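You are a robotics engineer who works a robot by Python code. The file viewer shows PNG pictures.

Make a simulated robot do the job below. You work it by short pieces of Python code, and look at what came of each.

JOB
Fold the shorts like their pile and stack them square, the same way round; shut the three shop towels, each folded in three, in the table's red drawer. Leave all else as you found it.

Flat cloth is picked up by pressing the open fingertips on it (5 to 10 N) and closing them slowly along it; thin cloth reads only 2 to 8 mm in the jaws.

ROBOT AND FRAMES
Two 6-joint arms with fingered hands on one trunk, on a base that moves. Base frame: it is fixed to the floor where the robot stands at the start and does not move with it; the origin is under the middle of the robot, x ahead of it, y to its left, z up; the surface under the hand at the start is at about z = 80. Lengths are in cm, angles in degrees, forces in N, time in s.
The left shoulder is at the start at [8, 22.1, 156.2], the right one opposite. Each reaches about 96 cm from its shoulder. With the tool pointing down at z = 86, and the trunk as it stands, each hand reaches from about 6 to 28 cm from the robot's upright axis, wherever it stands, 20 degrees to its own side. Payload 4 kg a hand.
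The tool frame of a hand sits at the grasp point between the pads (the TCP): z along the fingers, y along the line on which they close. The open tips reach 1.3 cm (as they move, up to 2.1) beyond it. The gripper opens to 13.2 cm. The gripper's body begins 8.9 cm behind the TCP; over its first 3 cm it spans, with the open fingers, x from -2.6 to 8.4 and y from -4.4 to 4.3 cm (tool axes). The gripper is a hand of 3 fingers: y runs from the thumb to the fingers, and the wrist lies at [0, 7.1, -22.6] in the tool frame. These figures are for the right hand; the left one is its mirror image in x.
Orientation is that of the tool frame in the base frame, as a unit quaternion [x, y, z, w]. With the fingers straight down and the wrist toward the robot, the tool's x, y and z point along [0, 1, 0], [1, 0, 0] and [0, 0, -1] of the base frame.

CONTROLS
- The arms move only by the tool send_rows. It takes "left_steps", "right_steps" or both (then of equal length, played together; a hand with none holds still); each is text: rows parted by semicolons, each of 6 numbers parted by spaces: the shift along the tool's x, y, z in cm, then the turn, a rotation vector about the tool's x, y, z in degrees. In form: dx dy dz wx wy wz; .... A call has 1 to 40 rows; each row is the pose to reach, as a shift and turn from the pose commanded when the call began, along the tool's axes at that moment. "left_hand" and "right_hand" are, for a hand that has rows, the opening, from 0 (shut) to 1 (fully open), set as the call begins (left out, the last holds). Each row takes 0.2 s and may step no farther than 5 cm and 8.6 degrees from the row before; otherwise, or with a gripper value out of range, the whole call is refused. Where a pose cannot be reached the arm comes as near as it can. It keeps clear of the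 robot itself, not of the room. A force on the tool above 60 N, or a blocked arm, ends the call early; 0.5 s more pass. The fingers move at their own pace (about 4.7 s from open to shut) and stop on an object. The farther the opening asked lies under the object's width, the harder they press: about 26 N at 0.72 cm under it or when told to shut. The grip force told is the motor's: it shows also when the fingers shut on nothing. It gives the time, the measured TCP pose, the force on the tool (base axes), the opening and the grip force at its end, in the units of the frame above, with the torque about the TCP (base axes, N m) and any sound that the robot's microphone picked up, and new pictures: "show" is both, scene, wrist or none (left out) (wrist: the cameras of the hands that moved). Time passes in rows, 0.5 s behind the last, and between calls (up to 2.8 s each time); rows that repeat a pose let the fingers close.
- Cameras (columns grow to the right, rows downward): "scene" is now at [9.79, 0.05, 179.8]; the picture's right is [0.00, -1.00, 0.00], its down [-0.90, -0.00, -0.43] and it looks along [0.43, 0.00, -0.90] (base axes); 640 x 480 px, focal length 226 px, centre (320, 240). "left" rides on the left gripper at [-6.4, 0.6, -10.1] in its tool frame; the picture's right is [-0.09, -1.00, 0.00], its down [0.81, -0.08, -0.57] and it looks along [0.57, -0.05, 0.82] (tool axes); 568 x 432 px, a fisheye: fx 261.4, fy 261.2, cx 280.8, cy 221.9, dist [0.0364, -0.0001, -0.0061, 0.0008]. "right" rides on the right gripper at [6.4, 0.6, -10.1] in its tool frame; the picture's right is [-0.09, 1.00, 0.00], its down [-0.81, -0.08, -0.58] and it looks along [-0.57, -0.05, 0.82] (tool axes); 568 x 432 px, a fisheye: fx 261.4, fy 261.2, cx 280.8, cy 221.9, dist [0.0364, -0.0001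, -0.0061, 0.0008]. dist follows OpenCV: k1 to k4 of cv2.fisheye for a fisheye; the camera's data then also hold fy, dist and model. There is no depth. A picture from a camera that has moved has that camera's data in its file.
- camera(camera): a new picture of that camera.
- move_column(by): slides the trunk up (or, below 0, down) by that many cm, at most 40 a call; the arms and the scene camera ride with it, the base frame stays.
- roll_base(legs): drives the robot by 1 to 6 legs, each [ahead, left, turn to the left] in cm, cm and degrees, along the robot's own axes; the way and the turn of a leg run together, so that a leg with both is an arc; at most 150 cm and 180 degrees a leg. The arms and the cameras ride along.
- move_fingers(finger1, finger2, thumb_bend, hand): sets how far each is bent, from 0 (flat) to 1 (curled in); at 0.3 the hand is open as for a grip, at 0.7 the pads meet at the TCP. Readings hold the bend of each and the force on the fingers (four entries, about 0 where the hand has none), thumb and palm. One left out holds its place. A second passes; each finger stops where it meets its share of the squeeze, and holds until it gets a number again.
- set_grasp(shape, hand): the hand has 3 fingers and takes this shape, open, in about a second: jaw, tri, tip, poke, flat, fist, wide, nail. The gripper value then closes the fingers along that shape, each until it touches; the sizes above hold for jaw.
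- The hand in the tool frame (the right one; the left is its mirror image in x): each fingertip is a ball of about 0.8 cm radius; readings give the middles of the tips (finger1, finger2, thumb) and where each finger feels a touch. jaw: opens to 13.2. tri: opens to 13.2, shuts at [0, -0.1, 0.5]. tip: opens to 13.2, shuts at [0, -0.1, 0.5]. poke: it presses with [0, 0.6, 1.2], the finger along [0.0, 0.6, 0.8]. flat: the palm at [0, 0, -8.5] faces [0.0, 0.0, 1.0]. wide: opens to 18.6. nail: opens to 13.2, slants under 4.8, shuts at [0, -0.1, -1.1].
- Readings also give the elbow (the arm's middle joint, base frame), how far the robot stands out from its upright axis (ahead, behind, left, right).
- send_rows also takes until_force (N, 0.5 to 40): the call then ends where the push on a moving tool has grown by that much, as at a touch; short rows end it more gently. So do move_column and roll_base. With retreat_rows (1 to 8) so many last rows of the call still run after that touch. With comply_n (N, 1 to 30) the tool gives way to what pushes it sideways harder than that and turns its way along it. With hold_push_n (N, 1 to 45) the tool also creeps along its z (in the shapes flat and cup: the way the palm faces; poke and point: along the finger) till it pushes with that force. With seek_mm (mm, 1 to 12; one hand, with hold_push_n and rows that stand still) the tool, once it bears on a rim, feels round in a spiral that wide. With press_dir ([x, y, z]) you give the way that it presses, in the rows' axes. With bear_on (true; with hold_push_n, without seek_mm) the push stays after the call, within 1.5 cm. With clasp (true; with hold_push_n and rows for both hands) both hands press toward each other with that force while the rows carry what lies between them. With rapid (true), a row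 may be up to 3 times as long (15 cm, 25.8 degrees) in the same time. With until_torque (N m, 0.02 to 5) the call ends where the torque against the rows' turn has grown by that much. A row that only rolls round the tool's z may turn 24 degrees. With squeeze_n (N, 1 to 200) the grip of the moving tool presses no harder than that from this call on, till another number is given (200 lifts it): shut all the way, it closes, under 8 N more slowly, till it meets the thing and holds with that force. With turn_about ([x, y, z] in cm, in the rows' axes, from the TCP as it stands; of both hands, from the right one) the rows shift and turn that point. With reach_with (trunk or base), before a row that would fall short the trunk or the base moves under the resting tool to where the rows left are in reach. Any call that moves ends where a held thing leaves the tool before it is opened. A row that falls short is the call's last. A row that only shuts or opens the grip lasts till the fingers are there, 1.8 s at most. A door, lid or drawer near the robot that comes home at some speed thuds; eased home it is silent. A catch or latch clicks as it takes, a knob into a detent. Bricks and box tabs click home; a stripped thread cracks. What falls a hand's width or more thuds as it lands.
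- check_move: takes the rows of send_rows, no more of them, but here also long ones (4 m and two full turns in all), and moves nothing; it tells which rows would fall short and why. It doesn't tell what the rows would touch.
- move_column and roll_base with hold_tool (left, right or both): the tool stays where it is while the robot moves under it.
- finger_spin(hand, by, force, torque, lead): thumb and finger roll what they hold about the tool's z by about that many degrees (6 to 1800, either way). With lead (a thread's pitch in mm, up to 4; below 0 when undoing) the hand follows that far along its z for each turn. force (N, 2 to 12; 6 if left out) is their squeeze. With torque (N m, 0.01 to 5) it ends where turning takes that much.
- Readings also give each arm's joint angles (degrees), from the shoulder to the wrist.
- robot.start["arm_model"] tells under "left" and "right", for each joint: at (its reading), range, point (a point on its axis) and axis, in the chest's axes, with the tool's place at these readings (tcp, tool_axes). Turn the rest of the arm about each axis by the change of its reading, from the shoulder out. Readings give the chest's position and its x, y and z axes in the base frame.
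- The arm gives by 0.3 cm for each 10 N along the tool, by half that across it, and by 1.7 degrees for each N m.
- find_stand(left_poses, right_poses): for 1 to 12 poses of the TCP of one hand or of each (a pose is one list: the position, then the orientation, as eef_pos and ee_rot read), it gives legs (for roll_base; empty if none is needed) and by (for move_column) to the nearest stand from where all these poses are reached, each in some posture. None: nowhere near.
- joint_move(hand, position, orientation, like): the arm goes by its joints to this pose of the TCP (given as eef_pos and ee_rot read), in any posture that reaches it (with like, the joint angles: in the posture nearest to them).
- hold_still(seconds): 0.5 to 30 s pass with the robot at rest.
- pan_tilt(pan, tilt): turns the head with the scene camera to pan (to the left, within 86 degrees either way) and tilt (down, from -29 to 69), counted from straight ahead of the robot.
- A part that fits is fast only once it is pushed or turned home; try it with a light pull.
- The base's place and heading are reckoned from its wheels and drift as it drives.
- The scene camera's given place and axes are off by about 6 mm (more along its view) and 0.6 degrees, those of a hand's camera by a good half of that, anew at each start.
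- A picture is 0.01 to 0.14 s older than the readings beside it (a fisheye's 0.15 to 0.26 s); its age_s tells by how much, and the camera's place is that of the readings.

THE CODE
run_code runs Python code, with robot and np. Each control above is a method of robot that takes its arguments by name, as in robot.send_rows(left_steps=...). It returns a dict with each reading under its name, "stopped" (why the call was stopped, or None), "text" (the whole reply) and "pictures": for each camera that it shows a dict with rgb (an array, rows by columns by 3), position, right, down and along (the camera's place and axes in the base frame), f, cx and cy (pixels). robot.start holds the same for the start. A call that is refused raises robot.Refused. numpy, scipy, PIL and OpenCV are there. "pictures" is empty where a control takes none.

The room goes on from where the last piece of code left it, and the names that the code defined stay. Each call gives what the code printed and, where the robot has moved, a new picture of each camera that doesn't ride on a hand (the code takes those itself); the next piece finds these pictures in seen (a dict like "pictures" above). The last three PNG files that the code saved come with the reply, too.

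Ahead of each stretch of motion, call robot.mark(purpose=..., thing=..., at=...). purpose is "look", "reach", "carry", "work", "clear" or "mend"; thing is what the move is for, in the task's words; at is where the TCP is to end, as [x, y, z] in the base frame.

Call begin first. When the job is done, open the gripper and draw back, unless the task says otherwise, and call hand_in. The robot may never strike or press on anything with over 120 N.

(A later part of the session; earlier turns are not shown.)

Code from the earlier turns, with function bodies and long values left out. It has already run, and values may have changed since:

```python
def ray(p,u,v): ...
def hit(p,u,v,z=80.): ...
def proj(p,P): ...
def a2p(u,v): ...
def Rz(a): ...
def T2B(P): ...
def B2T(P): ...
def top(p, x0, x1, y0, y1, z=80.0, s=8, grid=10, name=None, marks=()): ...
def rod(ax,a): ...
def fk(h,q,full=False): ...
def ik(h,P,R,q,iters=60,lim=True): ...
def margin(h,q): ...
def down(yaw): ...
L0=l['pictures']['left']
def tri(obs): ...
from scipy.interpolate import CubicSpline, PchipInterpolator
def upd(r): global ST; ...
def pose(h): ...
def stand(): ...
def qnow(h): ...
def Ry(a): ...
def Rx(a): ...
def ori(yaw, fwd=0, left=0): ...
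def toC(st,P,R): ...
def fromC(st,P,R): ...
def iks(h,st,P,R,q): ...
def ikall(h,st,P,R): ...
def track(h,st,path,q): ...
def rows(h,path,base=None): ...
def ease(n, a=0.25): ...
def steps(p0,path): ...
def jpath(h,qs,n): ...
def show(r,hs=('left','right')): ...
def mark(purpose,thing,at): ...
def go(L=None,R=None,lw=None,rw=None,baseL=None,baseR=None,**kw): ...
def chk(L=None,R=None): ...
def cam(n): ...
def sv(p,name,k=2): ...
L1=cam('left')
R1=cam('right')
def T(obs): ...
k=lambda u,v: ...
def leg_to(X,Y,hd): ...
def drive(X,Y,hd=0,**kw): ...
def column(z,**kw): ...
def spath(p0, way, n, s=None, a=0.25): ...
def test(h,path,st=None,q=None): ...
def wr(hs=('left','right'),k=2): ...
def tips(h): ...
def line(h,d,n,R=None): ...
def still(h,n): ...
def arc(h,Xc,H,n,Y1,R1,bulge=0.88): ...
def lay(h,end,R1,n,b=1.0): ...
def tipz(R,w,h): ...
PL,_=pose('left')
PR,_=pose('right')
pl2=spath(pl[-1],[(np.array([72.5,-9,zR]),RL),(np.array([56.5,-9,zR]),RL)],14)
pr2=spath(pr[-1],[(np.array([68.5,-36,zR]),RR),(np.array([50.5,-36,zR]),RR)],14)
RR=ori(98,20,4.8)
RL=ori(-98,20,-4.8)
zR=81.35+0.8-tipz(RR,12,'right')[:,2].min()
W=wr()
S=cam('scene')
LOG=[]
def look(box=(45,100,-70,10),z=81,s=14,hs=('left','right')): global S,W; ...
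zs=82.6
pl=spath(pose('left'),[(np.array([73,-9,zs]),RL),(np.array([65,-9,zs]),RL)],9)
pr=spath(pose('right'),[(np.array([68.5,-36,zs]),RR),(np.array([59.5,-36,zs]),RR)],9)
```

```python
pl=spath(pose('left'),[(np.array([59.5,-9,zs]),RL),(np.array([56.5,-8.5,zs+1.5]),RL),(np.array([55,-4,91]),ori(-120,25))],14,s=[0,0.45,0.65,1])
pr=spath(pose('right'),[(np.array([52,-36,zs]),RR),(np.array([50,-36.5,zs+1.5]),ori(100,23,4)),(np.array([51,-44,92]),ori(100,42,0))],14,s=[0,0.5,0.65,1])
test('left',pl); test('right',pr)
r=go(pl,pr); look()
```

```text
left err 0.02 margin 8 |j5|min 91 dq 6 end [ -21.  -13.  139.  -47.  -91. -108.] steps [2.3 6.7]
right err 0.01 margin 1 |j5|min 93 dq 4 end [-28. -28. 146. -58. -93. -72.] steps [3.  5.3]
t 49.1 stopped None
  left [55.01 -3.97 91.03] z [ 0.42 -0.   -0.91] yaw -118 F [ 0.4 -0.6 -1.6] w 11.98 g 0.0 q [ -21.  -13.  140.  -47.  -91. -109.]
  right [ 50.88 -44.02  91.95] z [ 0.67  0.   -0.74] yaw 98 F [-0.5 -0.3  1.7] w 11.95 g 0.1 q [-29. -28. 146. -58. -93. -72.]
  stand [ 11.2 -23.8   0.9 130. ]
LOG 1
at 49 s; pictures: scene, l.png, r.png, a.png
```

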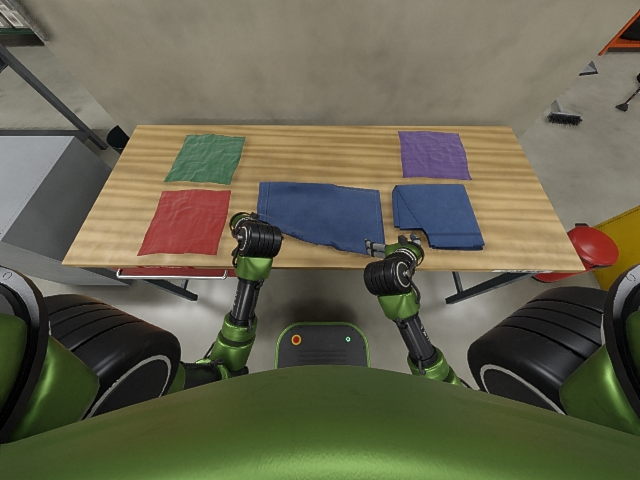

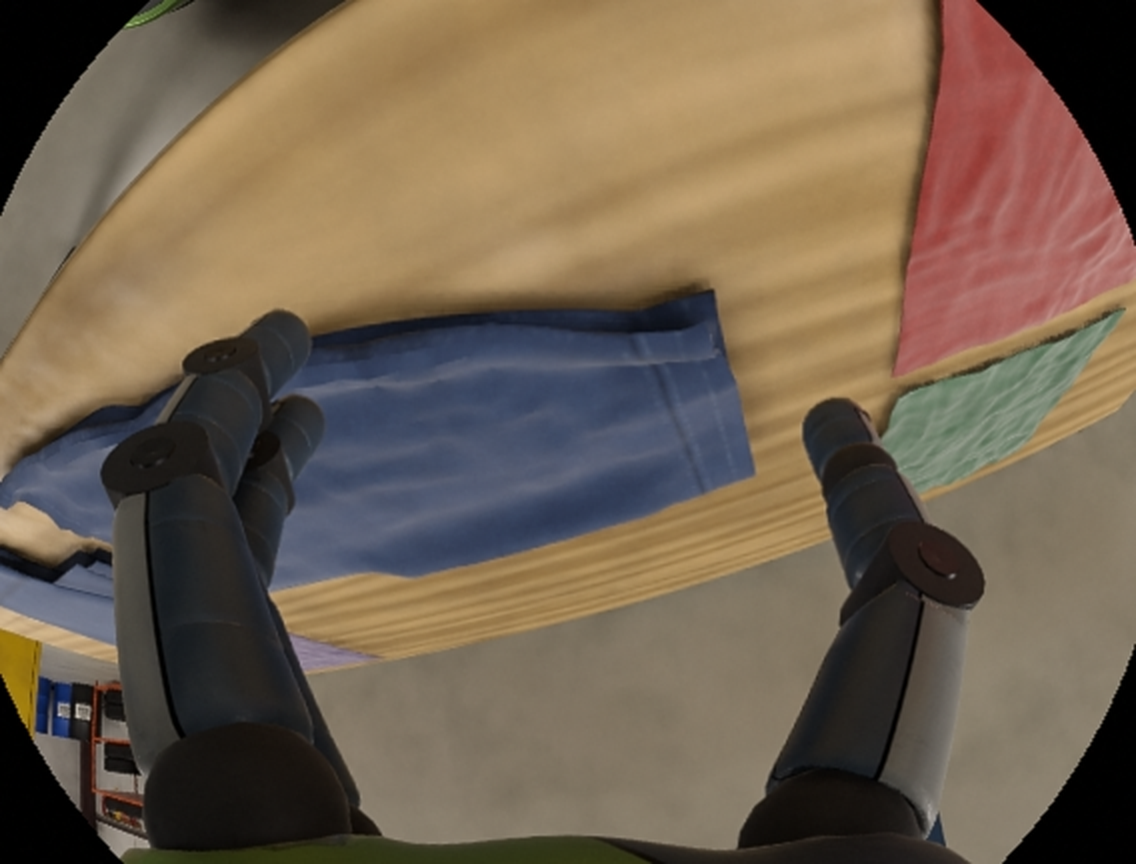

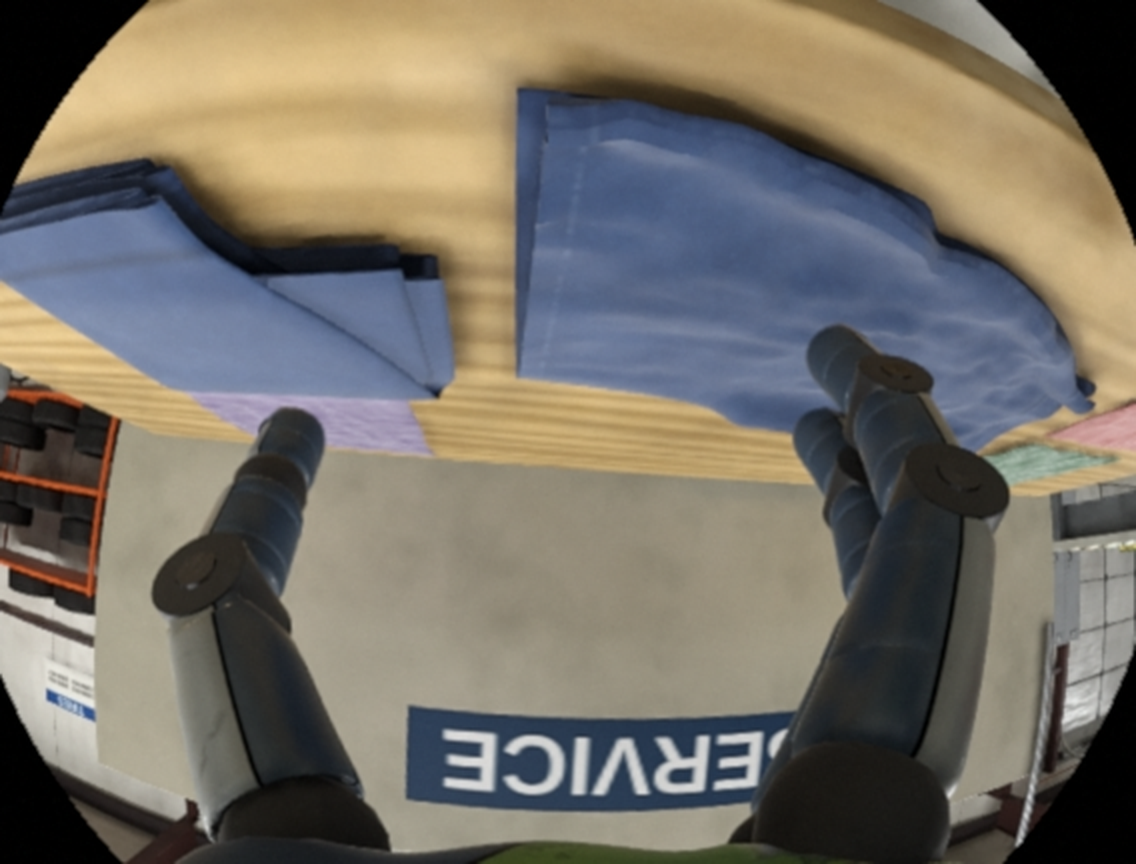

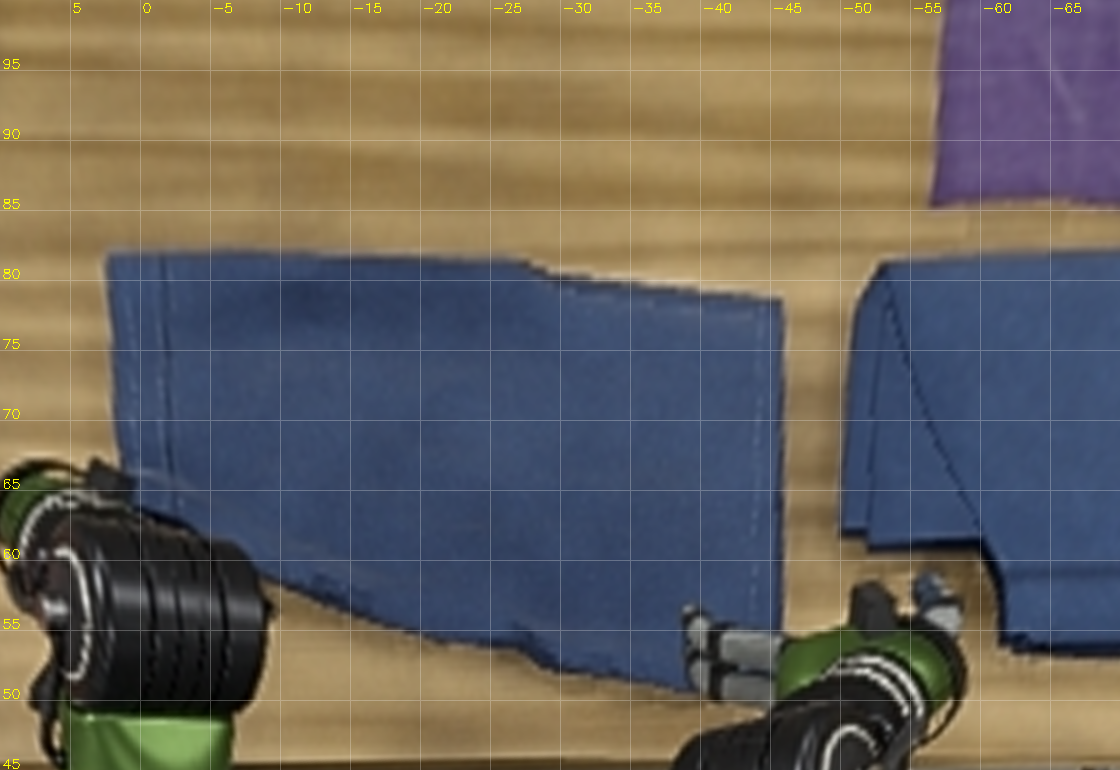

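```python
top(S,45,90,-88,-43,z=82.3,s=20,grid=5,name='a.png')
def segd(a,b,c,d):
    s=np.linspace(0,1,9)[:,None]; A=a+(b-a)*s; C=c+(d-c)*s
    return np.sqrt(((A[:,None]-C[None])**2).sum(-1)).min()
def body(h,q):
    p,R,pts,axs=fk(h,q,True); sx=1 if h=='right' else -1
    el=pts[2]; w=pts[4]; hb=p+R@np.array([0,0,-13.]); cm=p+R@np.array([6.4*sx,0.6,-10.1])
    return [(pts[1],el,5),(el,w,4),(w-axs[4]*2.5,w+axs[4]*2.5,4.5),(pts[5],hb,4),(hb,p,3),(cm,hb,2)]
def clear(qL,qR):
    A=body('left',qL); B=body('right',qR)
    return min(segd(a,b,c,d)-r1-r2 for a,b,r1 in A for c,d,r2 in B)
print('rake end clearance',clear(np.array([-26,-6,122,-47,-106,-83.]),np.array([-35,-13,129,-49,-112,-76.])), 'now',clear(qnow('left'),qnow('right')))
def evalst(st,poses,qL0=(0,20,90,0,-70,-130),qR0=(0,20,90,0,-70,130),verbose=False):
    worst=99; qL=np.array(qL0,float); qR=np.array(qR0,float); cl=99
    for (PL,RL_),(PR,RR_) in poses:
        qL,e1=iks('left',st,PL,RL_,qL); qR,e2=iks('right',st,PR,RR_,qR)
        if max(e1,e2)>0.1: 
            if verbose: print('fail',e1,e2,qL.round(0),qR.round(0))
            return -1,-1
        m=min(margin('left',qL),margin('right',qR),abs(qL[4])-8,abs(qR[4])-8,qL[2]-20,qR[2]-20); c=clear(qL,qR)
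        if verbose: print(qL.round(0),qR.round(0),'m %.0f c %.1f'%(m,c))
        worst=min(worst,m); cl=min(cl,c)
    return worst,cl
def O2(yaw,lean=0,tilt=0): return Rx(tilt)@Ry(-lean)@down(yaw)
# lean>0: fingers point to +X (wrist toward -X); tilt>0: fingers point to +Y
def pair(Y,z,tilt,XL=66.5,XR=79.3,lean=8,dy=8):
    return ((np.array([XL,Y,z]),O2(-90-dy,lean,tilt)),(np.array([XR,Y,z]),O2(-90+dy,-lean,tilt)))
poses=[pair(-1.5,82,0),pair(-24,103,15),pair(-46,85,25)]
res=[]
for X in (20,27,33):
  for Y in (-35,-45,-55,-65):
    for H in (20,30,40,50,60):
      for z in (130,140,148):
        m,c=evalst([X,Y,H,z],poses)
        if m>0: res.append((round(m),round(c,1),X,Y,H,z))
res.sort(key=lambda r:-min(r[0],r[1]*3)); print(res[:15])
```

```text
rake end clearance 3.3521775402632112 now 15.701164354633217
[(6, np.float64(-2.6), 33, -65, 60, 130), (0, np.float64(-4.0), 20, -45, 40, 130), (4, np.float64(-4.6), 27, -55, 50, 130), (3, np.float64(-5.2), 20, -55, 60, 130), (1, np.float64(-5.3), 33, -55, 60, 130), (2, np.float64(-5.7), 27, -55, 60, 130), (4, np.float64(-6.1), 27, -45, 40, 140), (8, np.float64(-7.0), 27, -55, 60, 140), (7, np.float64(-7.0), 33, -55, 60, 140), (6, np.float64(-7.2), 33, -55, 50, 140), (1, np.float64(-7.4), 33, -45, 50, 148)]
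at 49 s; pictures: a.png
```

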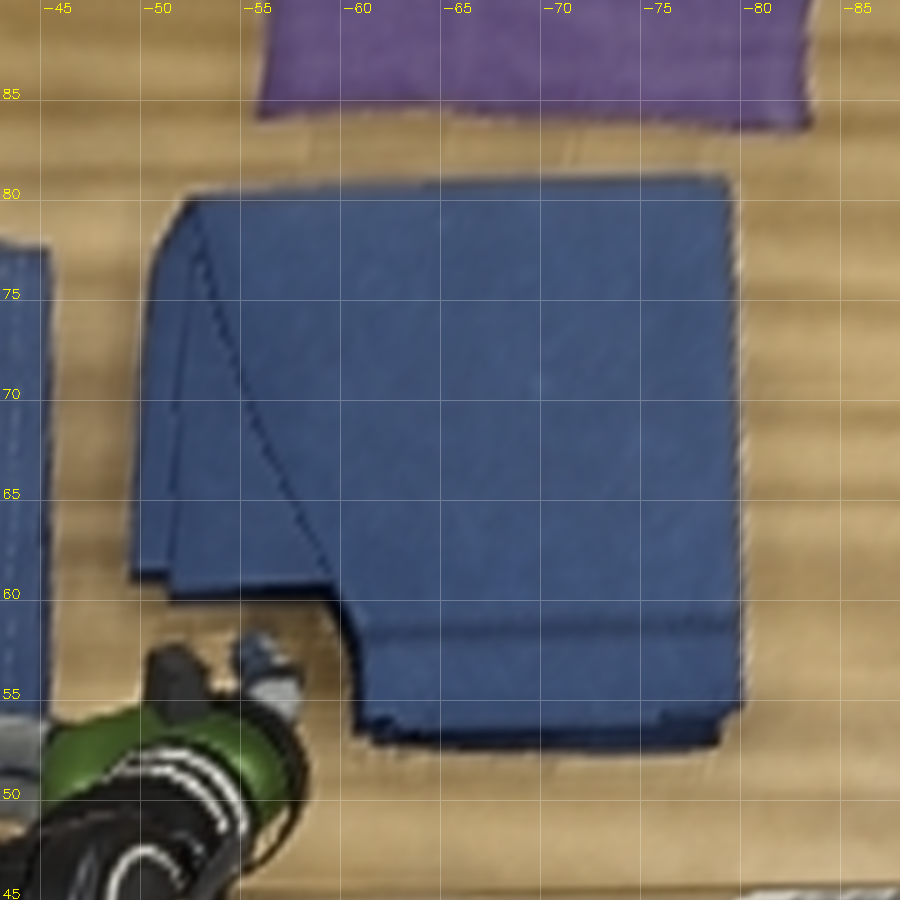

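```python
def search(poses,Xs,Ys,Hs,zs_,top_=8):
    res=[]
    for X in Xs:
      for Y in Ys:
        for H in Hs:
          for z in zs_:
            m,c=evalst([X,Y,H,z],poses)
            if m>0: res.append((round(m),round(float(c),1),X,Y,H,z))
    res.sort(key=lambda r:-min(r[0],r[1]*3)); return res[:top_]
kw=dict(lean=10,dy=12)
print(search([pair(-1.5,82,0,**kw),pair(-24,103,15,**kw)],(25,32),(-45,-55,-65),(40,50,60,70),(130,138)))
print(search([pair(-24,103,15,**kw),pair(-46,85,25,**kw)],(20,26,32),(-65,-75,-85),(40,50,60,70),(130,138)))
print(search([pair(-1.5,82,0,**kw),pair(-24,103,10,**kw),pair(-46,85,5,**kw)],(26,32),(-55,-60,-65,-70),(40,50,60,70),(130,135,140)))
```

```text
[(15, 6.8, 32, -55, 60, 138), (12, 6.4, 32, -55, 70, 138), (12, 6.8, 32, -65, 70, 130), (8, 4.8, 25, -45, 50, 138), (8, 5.8, 25, -55, 60, 138), (7, 4.9, 25, -45, 40, 138), (7, 6.8, 25, -55, 60, 130), (7, 5.4, 25, -55, 70, 138)]
[(22, 6.8, 32, -85, 40, 130), (24, 6.8, 32, -85, 50, 130), (30, 6.8, 32, -85, 50, 138), (30, 6.6, 32, -85, 60, 138), (24, 6.3, 32, -85, 60, 130), (23, 6.2, 26, -85, 50, 138), (30, 5.6, 26, -85, 50, 130), (28, 5.4, 32, -85, 70, 138)]
[(4, 1.1, 32, -65, 70, 130), (3, 0.8, 32, -60, 60, 130), (1, 1.4, 32, -55, 40, 130), (1, 0.4, 32, -55, 50, 130), (1, 0.1, 26, -60, 60, 130), (0, -0.2, 26, -55, 50, 130), (10, -1.1, 32, -65, 70, 135), (9, -1.5, 32, -60, 60, 135)]
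at 49 s; pictures: none, as the robot has not moved
```

```python
print('leg foot',B2T(hit(S,447,302,0)).round(0),B2T(hit(S,196,299,0)).round(0))
kw=dict(lean=8,dy=12)
A1=[pair(-1.5,82,0,**kw),pair(-14,98,12,**kw)]
A2=[pair(-34,98,12,**kw),pair(-46,85,30,**kw),pair(-27.5,82.5,0,XL=57,XR=78.5,lean=0,dy=8)]
res=[]
for X in (26,29):
  for Y in (-48,-52,-56,-60):
    for H in (45,52,60):
      for z in (130,134,138):
        m1,c1=evalst([X,Y,H,z],A1); m2,c2=evalst([X,Y-20,H,z],A2)
        if min(m1,m2)>0: res.append((round(min(m1,m2)),round(float(min(c1,c2)),1),X,Y,H,z,round(m1),round(m2)))
res.sort(key=lambda r:-min(r[0],r[1]*3)); print(res[:10])
```

```text
leg foot [  51. -108.    0.] [49. 60.  0.]
[(23, 2.8, 29, -60, 60, 130, 23, 23), (12, 2.8, 29, -60, 60, 134, 12, 27), (19, 2.4, 29, -56, 52, 130, 19, 19), (15, 2.4, 29, -56, 52, 134, 15, 23), (13, 2.2, 26, -60, 60, 130, 13, 23), (16, 1.8, 26, -56, 52, 130, 16, 20), (14, 1.7, 29, -52, 45, 130, 14, 14), (18, 1.6, 29, -52, 45, 134, 18, 18), (21, 1.6, 29, -56, 60, 138, 21, 28), (19, 1.4, 29, -56, 60, 130, 19, 19)]
at 49 s; pictures: none, as the robot has not moved
```

```python
for p,n in ((L1,'L1'),(R1,'R1'),(L0,'L0')):
    print(n,[(z,proj(p,[9,0,z]).round(0).tolist(),proj(p,[-8,0,z]).round(0).tolist()) for z in (60,80,95,106,120)])
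ST1=[29,-60,60,130]
kw=dict(lean=10,dy=12)
pre=pair(-6,93,8,**kw)
qL,e1=iks('left',ST1,*pre[0],[0,20,90,0,-70,-130]); qR,e2=iks('right',ST1,*pre[1],[0,20,90,0,-70,130]); print(qL.round(0),qR.round(0),e1,e2,clear(qL,qR))
print(toC(ST1,*pre[0])[0],toC(ST1,*pre[1])[0])
qLm=(qnow('left')+qL)/2; qRm=(qnow('right')+qR)/2
pl=jpath('left',[qL],34); pr=jpath('right',[qR],34)
print(steps(pose('left'),pl),steps(pose('right'),pr))
for i in range(0,34,3):
    s=ease(34)[i]; a=qnow('left')+(qL-qnow('left'))*s; b=qnow('right')+(qR-qnow('right'))*s
    print(pl[i][0].round(0),pr[i][0].round(0),pr[i][1][:,2].round(2),'%.1f'%clear(a,b))
```

```text
L1 [(60, [54.0, 112.0], [9.0, 104.0]), (80, [16.0, 141.0], [-33.0, 132.0]), (95, [-22.0, 177.0], [-72.0, 165.0]), (106, [-55.0, 215.0], [-102.0, 198.0]), (120, [-97.0, 283.0], [-139.0, 253.0])]
R1 [(60, [508.0, 112.0], [552.0, 104.0]), (80, [546.0, 141.0], [595.0, 132.0]), (95, [584.0, 176.0], [633.0, 164.0]), (106, [617.0, 214.0], [664.0, 197.0]), (120, [659.0, 282.0], [701.0, 252.0])]
L0 [(60, [507.0, -7.0], [573.0, 46.0]), (80, [645.0, 4.0], [677.0, 86.0]), (95, [760.0, 84.0], [749.0, 152.0]), (106, [815.0, 190.0], [783.0, 218.0]), (120, [856.0, 354.0], [801.0, 311.0])]
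[ -31.   31.   89.  -31.  -79. -134.] [  4.  38.  78.  39. -82. 143.] 0.00034408776699438367 0.00287654700688525 6.799553097397881
[ 65.5153718   -5.47595264 -37.        ] [ 71.9153718  -16.56107781 -37.        ]
(np.float64(1.3523641206789567), np.float64(1.726143998744783)) (np.float64(2.224601739126683), np.float64(10.361266224827602))
[55. -4. 91.] [ 51. -44.  92.] [ 0.67  0.   -0.74] 15.6
[56. -5. 91.] [ 53. -43.  92.] [ 0.71  0.05 -0.7 ] 14.6
[58. -6. 90.] [ 57. -40.  91.] [ 0.8   0.12 -0.59] 12.4
[61. -9. 89.] [ 64. -39.  91.] [ 0.9   0.1  -0.42] 9.5
[ 64. -12.  89.] [ 69. -39.  91.] [ 0.95 -0.04 -0.31] 7.1
[ 67. -15.  89.] [ 74. -41.  91.] [ 0.92 -0.23 -0.32] 5.5
[ 69. -18.  89.] [ 78. -43.  90.] [ 0.8  -0.39 -0.45] 5.0
[ 72. -20.  90.] [ 80. -44.  88.] [ 0.61 -0.42 -0.67] 5.7
[ 74. -23.  91.] [ 82. -43.  88.] [ 0.37 -0.29 -0.88] 7.3
[ 75. -26.  92.] [ 83. -41.  90.] [ 0.17 -0.04 -0.98] 8.9
[ 76. -28.  93.] [ 83. -40.  92.] [ 0.06  0.15 -0.99] 7.7
[ 77. -28.  93.] [ 83. -39.  93.] [ 0.03  0.22 -0.98] 6.8
at 49 s; pictures: none, as the robot has not moved
```

```python
def jpath(h,qs,n,a=0.25,lift=0):
    st=stand(); qs=np.array([qnow(h)]+list(qs),float)
    cs=PchipInterpolator(np.linspace(0,1,len(qs)),qs) if len(qs)>2 else (lambda s: qs[0]+(qs[1]-qs[0])*s)
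    P0,R0=pose(h); p,Rr=fromC(st,*fk(h,qs[0])); dP=P0-p
    out=[]
    for s in ease(n,a):
        p,Rr=fromC(st,*fk(h,cs(s))); out.append((p+dP*(1-s)+[0,0,lift*np.sin(np.pi*s)],Rr))
    return out
pl=jpath('left',[qL],40,0.15,3); pr=jpath('right',[qR],40,0.15,4)
test('left',pl); test('right',pr)
mark('reach','shorts',pre[1][0])
r=go(pl,pr,4.5,4.5)
r=drive(28.5,-60,60)
look(box=(45,100,-70,15))
```

```text
left err 0.02 margin 8 |j5|min 79 dq 2 end [ -31.   31.   89.  -31.  -79. -134.] steps [1.  1.3]
right err 0.02 margin 1 |j5|min 82 dq 7 end [  4.  38.  78.  39. -82. 143.] steps [1.9 7.8]
t 58.2 stopped None
  left [ 76.97 -28.16  93.05] z [ 0.2  -0.08 -0.98] yaw -161 F [-0.9 -0.8 -0.2] w 4.43 g 0.0 q [ -31.   31.   90.  -31.  -80. -134.]
  right [ 83.4  -39.39  93.21] z [ 0.04  0.22 -0.97] yaw -137 F [ 0.1 -1.5 -0.2] w 4.61 g 0.1 q [  4.  37.  80.  39. -83. 143.]
  stand [ 11.5 -23.9   0.9 130. ]
leg [-3.83, -41.57, 59.14]
t 61.7 stopped None
  left [65.25 -4.86 93.05] z [ 0.17  0.13 -0.98] yaw -101 F [ 0.2 -0.2 -0.4] w 4.43 g 0.1 q [ -31.   31.   90.  -31.  -80. -134.]
  right [78.2  -4.84 93.18] z [-0.17  0.14 -0.97] yaw -78 F [ 0.3 -0.8 -0.4] w 4.61 g 0.1 q [  4.  37.  80.  39. -83. 143.]
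  stand [ 28.6 -59.2  60.6 130. ]
LOG 2
at 62 s; pictures: scene, l.png, r.png, a.png
```

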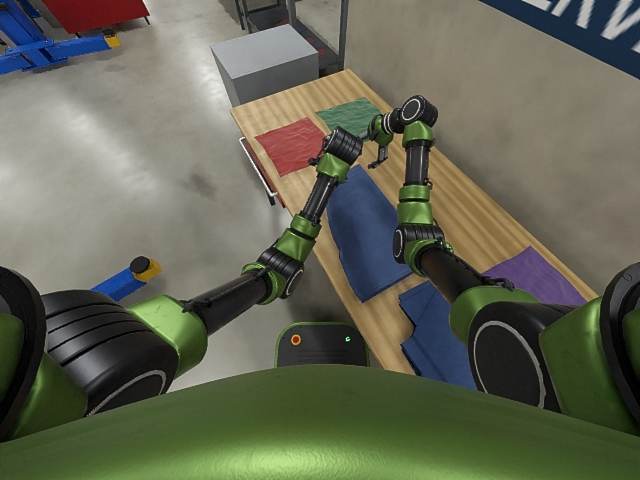

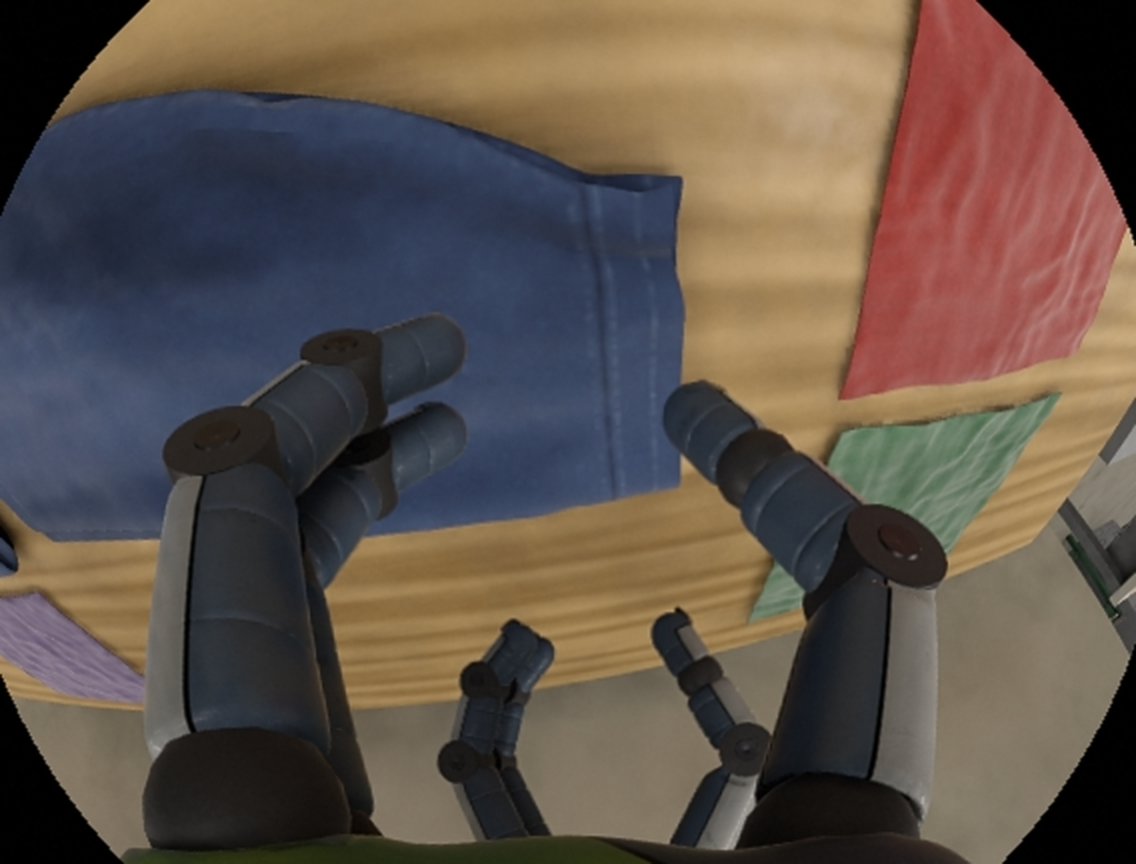

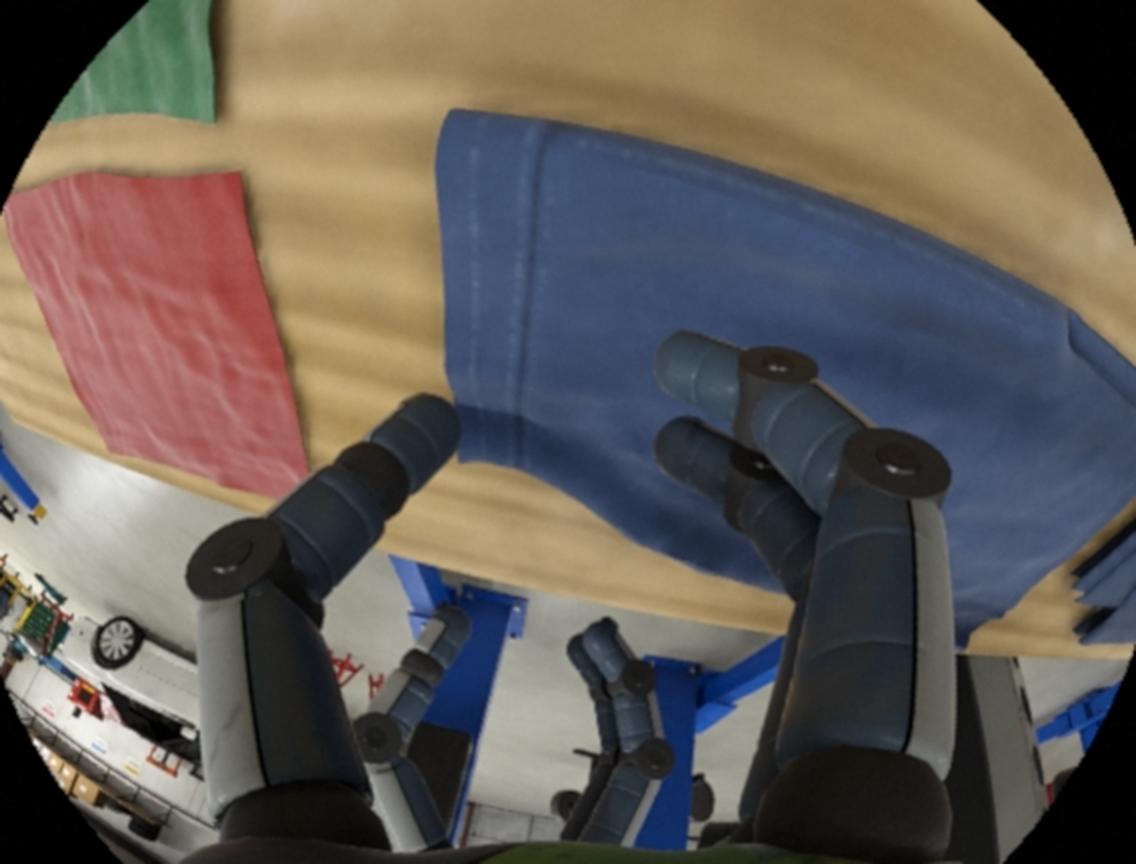

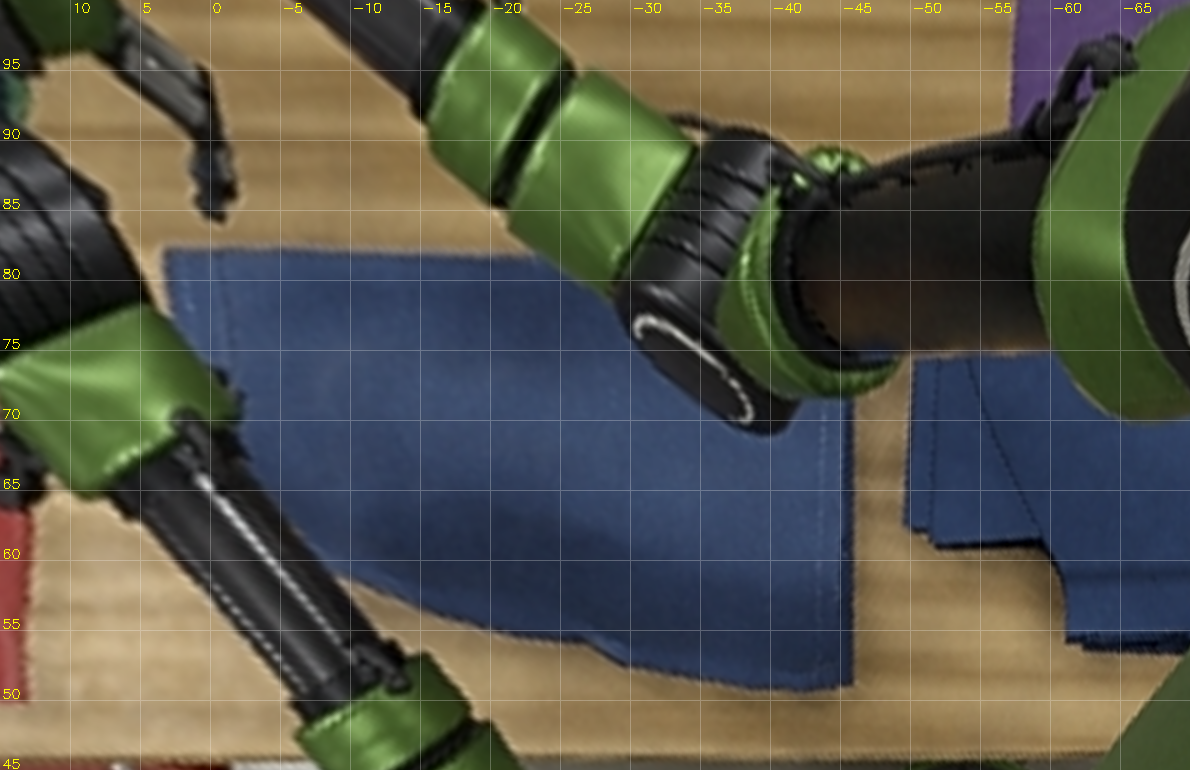

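```python
Lp,Rp=W['left'],W['right']
print('centre corner',T([(Lp,*k(681,487)),(Rp,*k(452,110))]))
print('outer low',T([(Lp,*k(682,177)),(Rp,*k(458,462))]))
print('red FR',T([(Lp,*k(840,400)),(Rp,*k(241,171))]),'green NR',T([(Lp,*k(839,432)),(Rp,*k(215,123))]))
top(Lp,48,90,-50,15,z=81,s=16,grid=5,name='l.png'); top(Rp,48,90,-50,15,z=81,s=16,grid=5,name='r.png');
```

```text
centre corner (array([82.6,  2.4, 81.9]), np.float64(5.6))
outer low (array([63.3,  1.7, 82.2]), np.float64(2.4))
red FR (array([79.1, 14.2, 80.3]), np.float64(1.8)) green NR (array([81.8, 14.9, 80.8]), np.float64(0.3))
at 62 s; pictures: l.png, r.png
```

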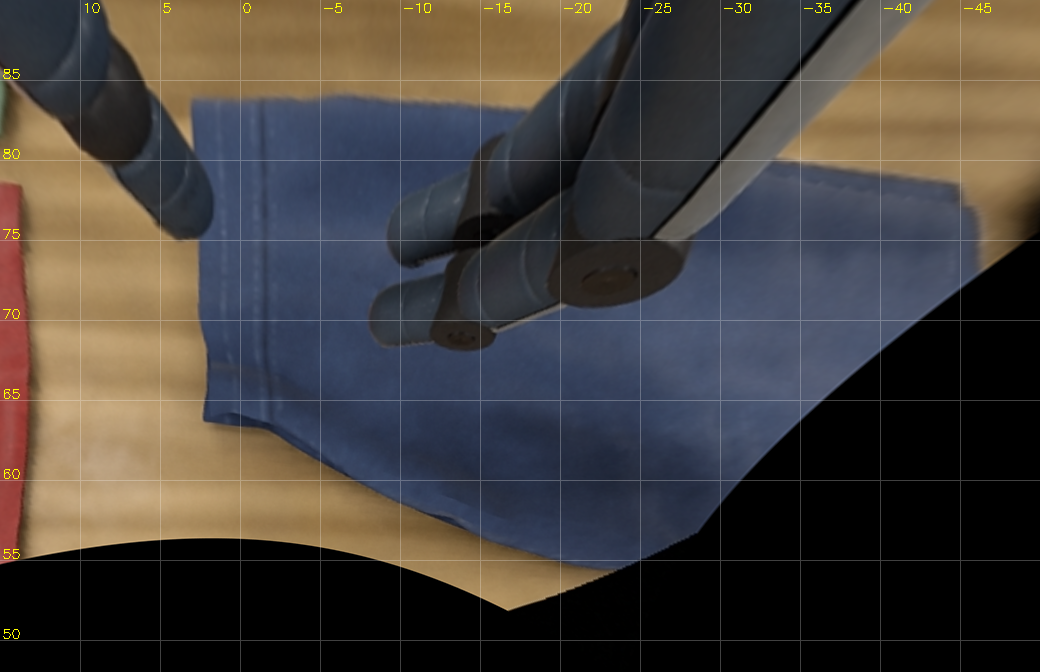

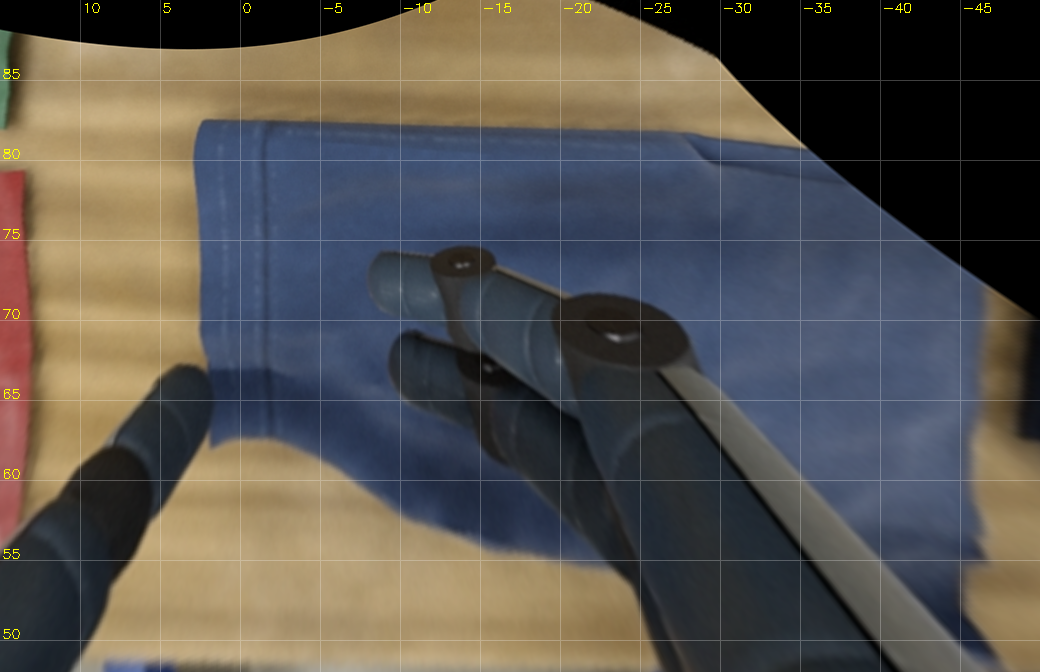

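```python
def level(h,yaw,lean,w):
    best=min(np.arange(-10,10,0.1),key=lambda t:abs((lambda z:z[2]-(0.7*z[:2].min()+0.3*z[:2].max()))(tipz(O2(yaw,lean,t),w,h)[:,2])))
    return O2(yaw,lean,best)
RLg=level('left',-100,7,5); RRg=level('right',-80,-7,5)
print(tipz(RLg,5,'left').round(2),tipz(RRg,5,'right').round(2))
gL=np.array([66.3,-2.4,83.0]); gR=np.array([79.4,-2.2,83.0])
pl=spath(pose('left'),[(gL+[0,0,3],RLg),(gL,RLg)],9); pr=spath(pose('right'),[(gR+[0,0,3],RRg),(gR,RRg)],9)
a=test('left',pl); b=test('right',pr); print(clear(a,b))
mark('reach','shorts',gR)
r=go(pl,pr,5,5)
def press(hs=('left','right'),n=6,F=7,d=0.4):
    a={h:(lambda p:p+[p[-1]]*(n-1))(line(h,[0,0,-d],1)) for h in hs}
    return go(a.get('left'),a.get('right'),hold_push_n=F)
def pinch(hs=('left','right'),n=4,F=7,sq=7.5):
    a={h:still(h,n) for h in hs}
    return go(a.get('left'),a.get('right'),0,0,hold_push_n=F,squeeze_n=sq)
r=press()
look(box=(45,100,-70,15))
```

```text
[[-1.68 -3.07 -0.58]
 [ 0.67 -3.47 -0.27]
 [ 0.63  3.28 -0.49]] [[ 1.68 -3.07 -0.58]
 [-0.67 -3.47 -0.27]
 [-0.63  3.28 -0.49]]
left err 0.01 margin 35 |j5|min 71 dq 4 end [ -27.   36.   66.  -24.  -71. -130.] steps [1.7 2.1]
right err 0.01 margin 29 |j5|min 70 dq 5 end [  1.  45.  50.  30. -70. 139.] steps [1.8 2.2]
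7.102474585944671
t 64.2 stopped None
  left [66.27 -2.35 82.98] z [ 0.12 -0.04 -0.99] yaw -100 F [-0.1  0.3  0.6] w 4.78 g 0.2 q [ -27.   36.   67.  -24.  -71. -130.]
  right [79.34 -2.11 83.04] z [-0.12 -0.05 -0.99] yaw -80 F [ 0.1 -0.3 -0.2] w 5.06 g 0.1 q [  1.  45.  52.  30. -70. 139.]
  stand [ 28.6 -59.1  60.6 130. ]
t 65.9 stopped None
  left [66.33 -2.45 81.9 ] z [ 0.12 -0.04 -0.99] yaw -100 F [-1.   0.3  4.3] w 4.94 g 0.1 q [ -27.   36.   65.  -24.  -69. -129.]
  right [79.17 -2.15 81.85] z [-0.12 -0.05 -0.99] yaw -80 F [-1.4 -0.6  6.6] w 5.02 g 0.1 q [  0.  45.  49.  30. -68. 138.]
  stand [ 28.4 -59.2  60.7 130.1]
LOG 3
at 66 s; pictures: scene, l.png, r.png, a.png
```

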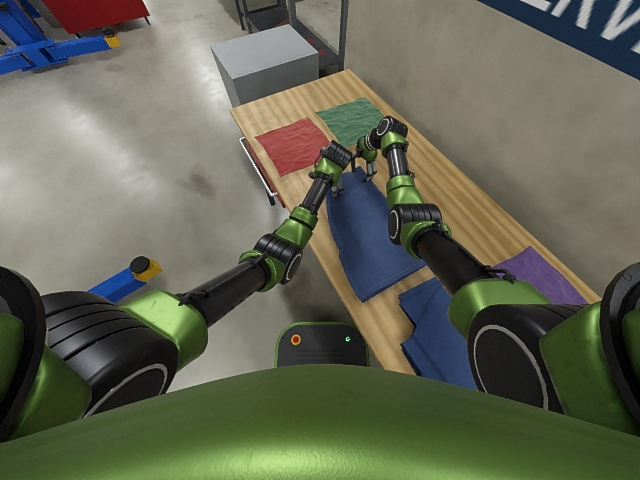

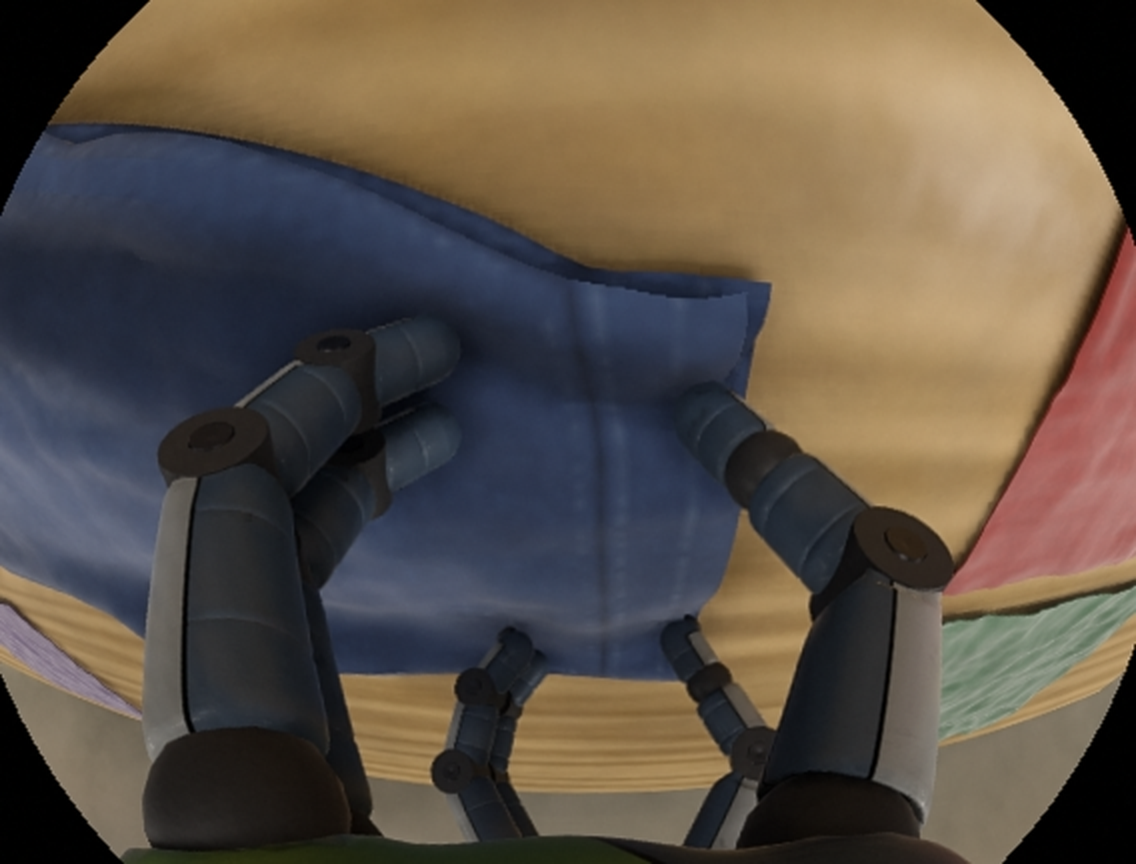

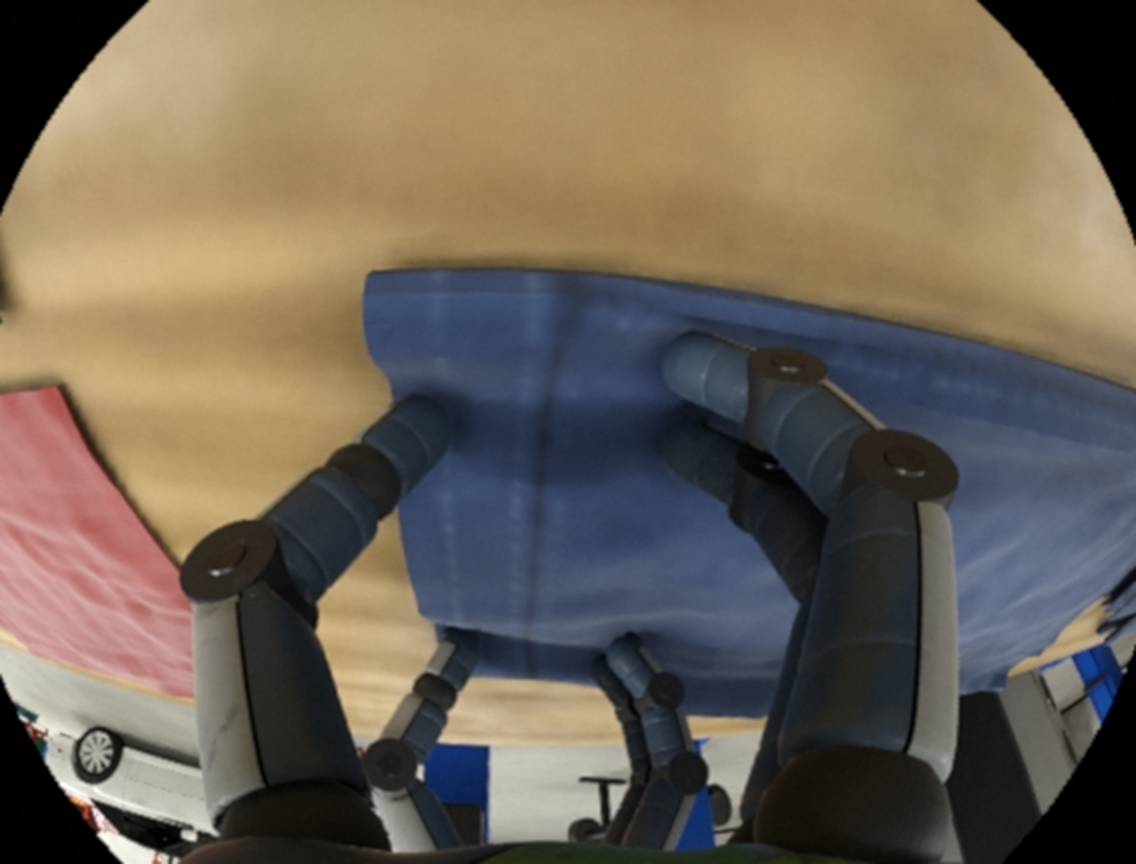

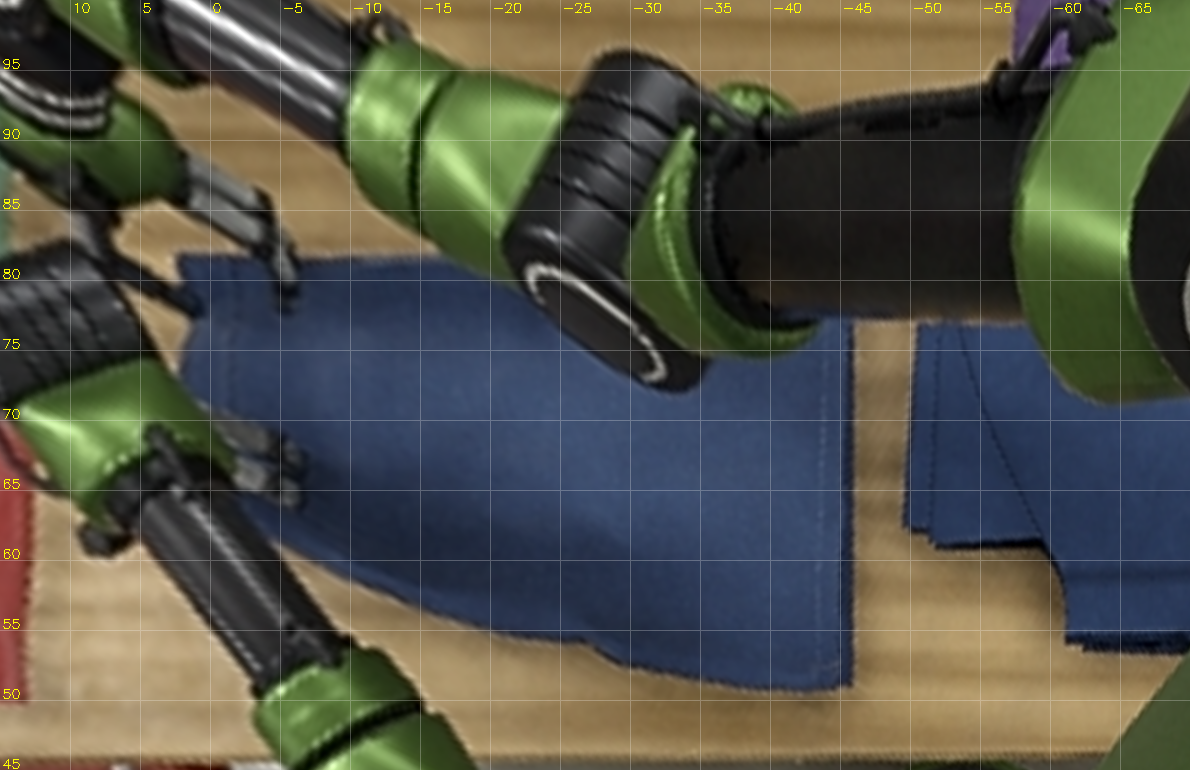

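```python
mark('work','shorts',pose('right')[0])
pl=[(pose('left')[0]+[0,0,-0.08],pose('left')[1])]*3
r=go(pl,still('right',3),0,0,hold_push_n=7,squeeze_n=7.5)
look(box=(45,100,-70,15))
```

```text
t 69.6 stopped None
  left [66.49 -2.43 81.81] z [ 0.13 -0.04 -0.99] yaw -100 F [ 2.6 -0.6  5.7] w 0.86 g 7.3 q [ -27.   36.   65.  -24.  -69. -129.]
  right [79.17 -2.23 81.7 ] z [-0.12 -0.05 -0.99] yaw -80 F [-1.4 -2.5  7.8] w 1.46 g 7.3 q [  0.  45.  49.  31. -68. 138.]
  stand [ 28.4 -59.3  60.6 130.1]
LOG 4
at 70 s; pictures: scene, l.png, r.png, a.png
```

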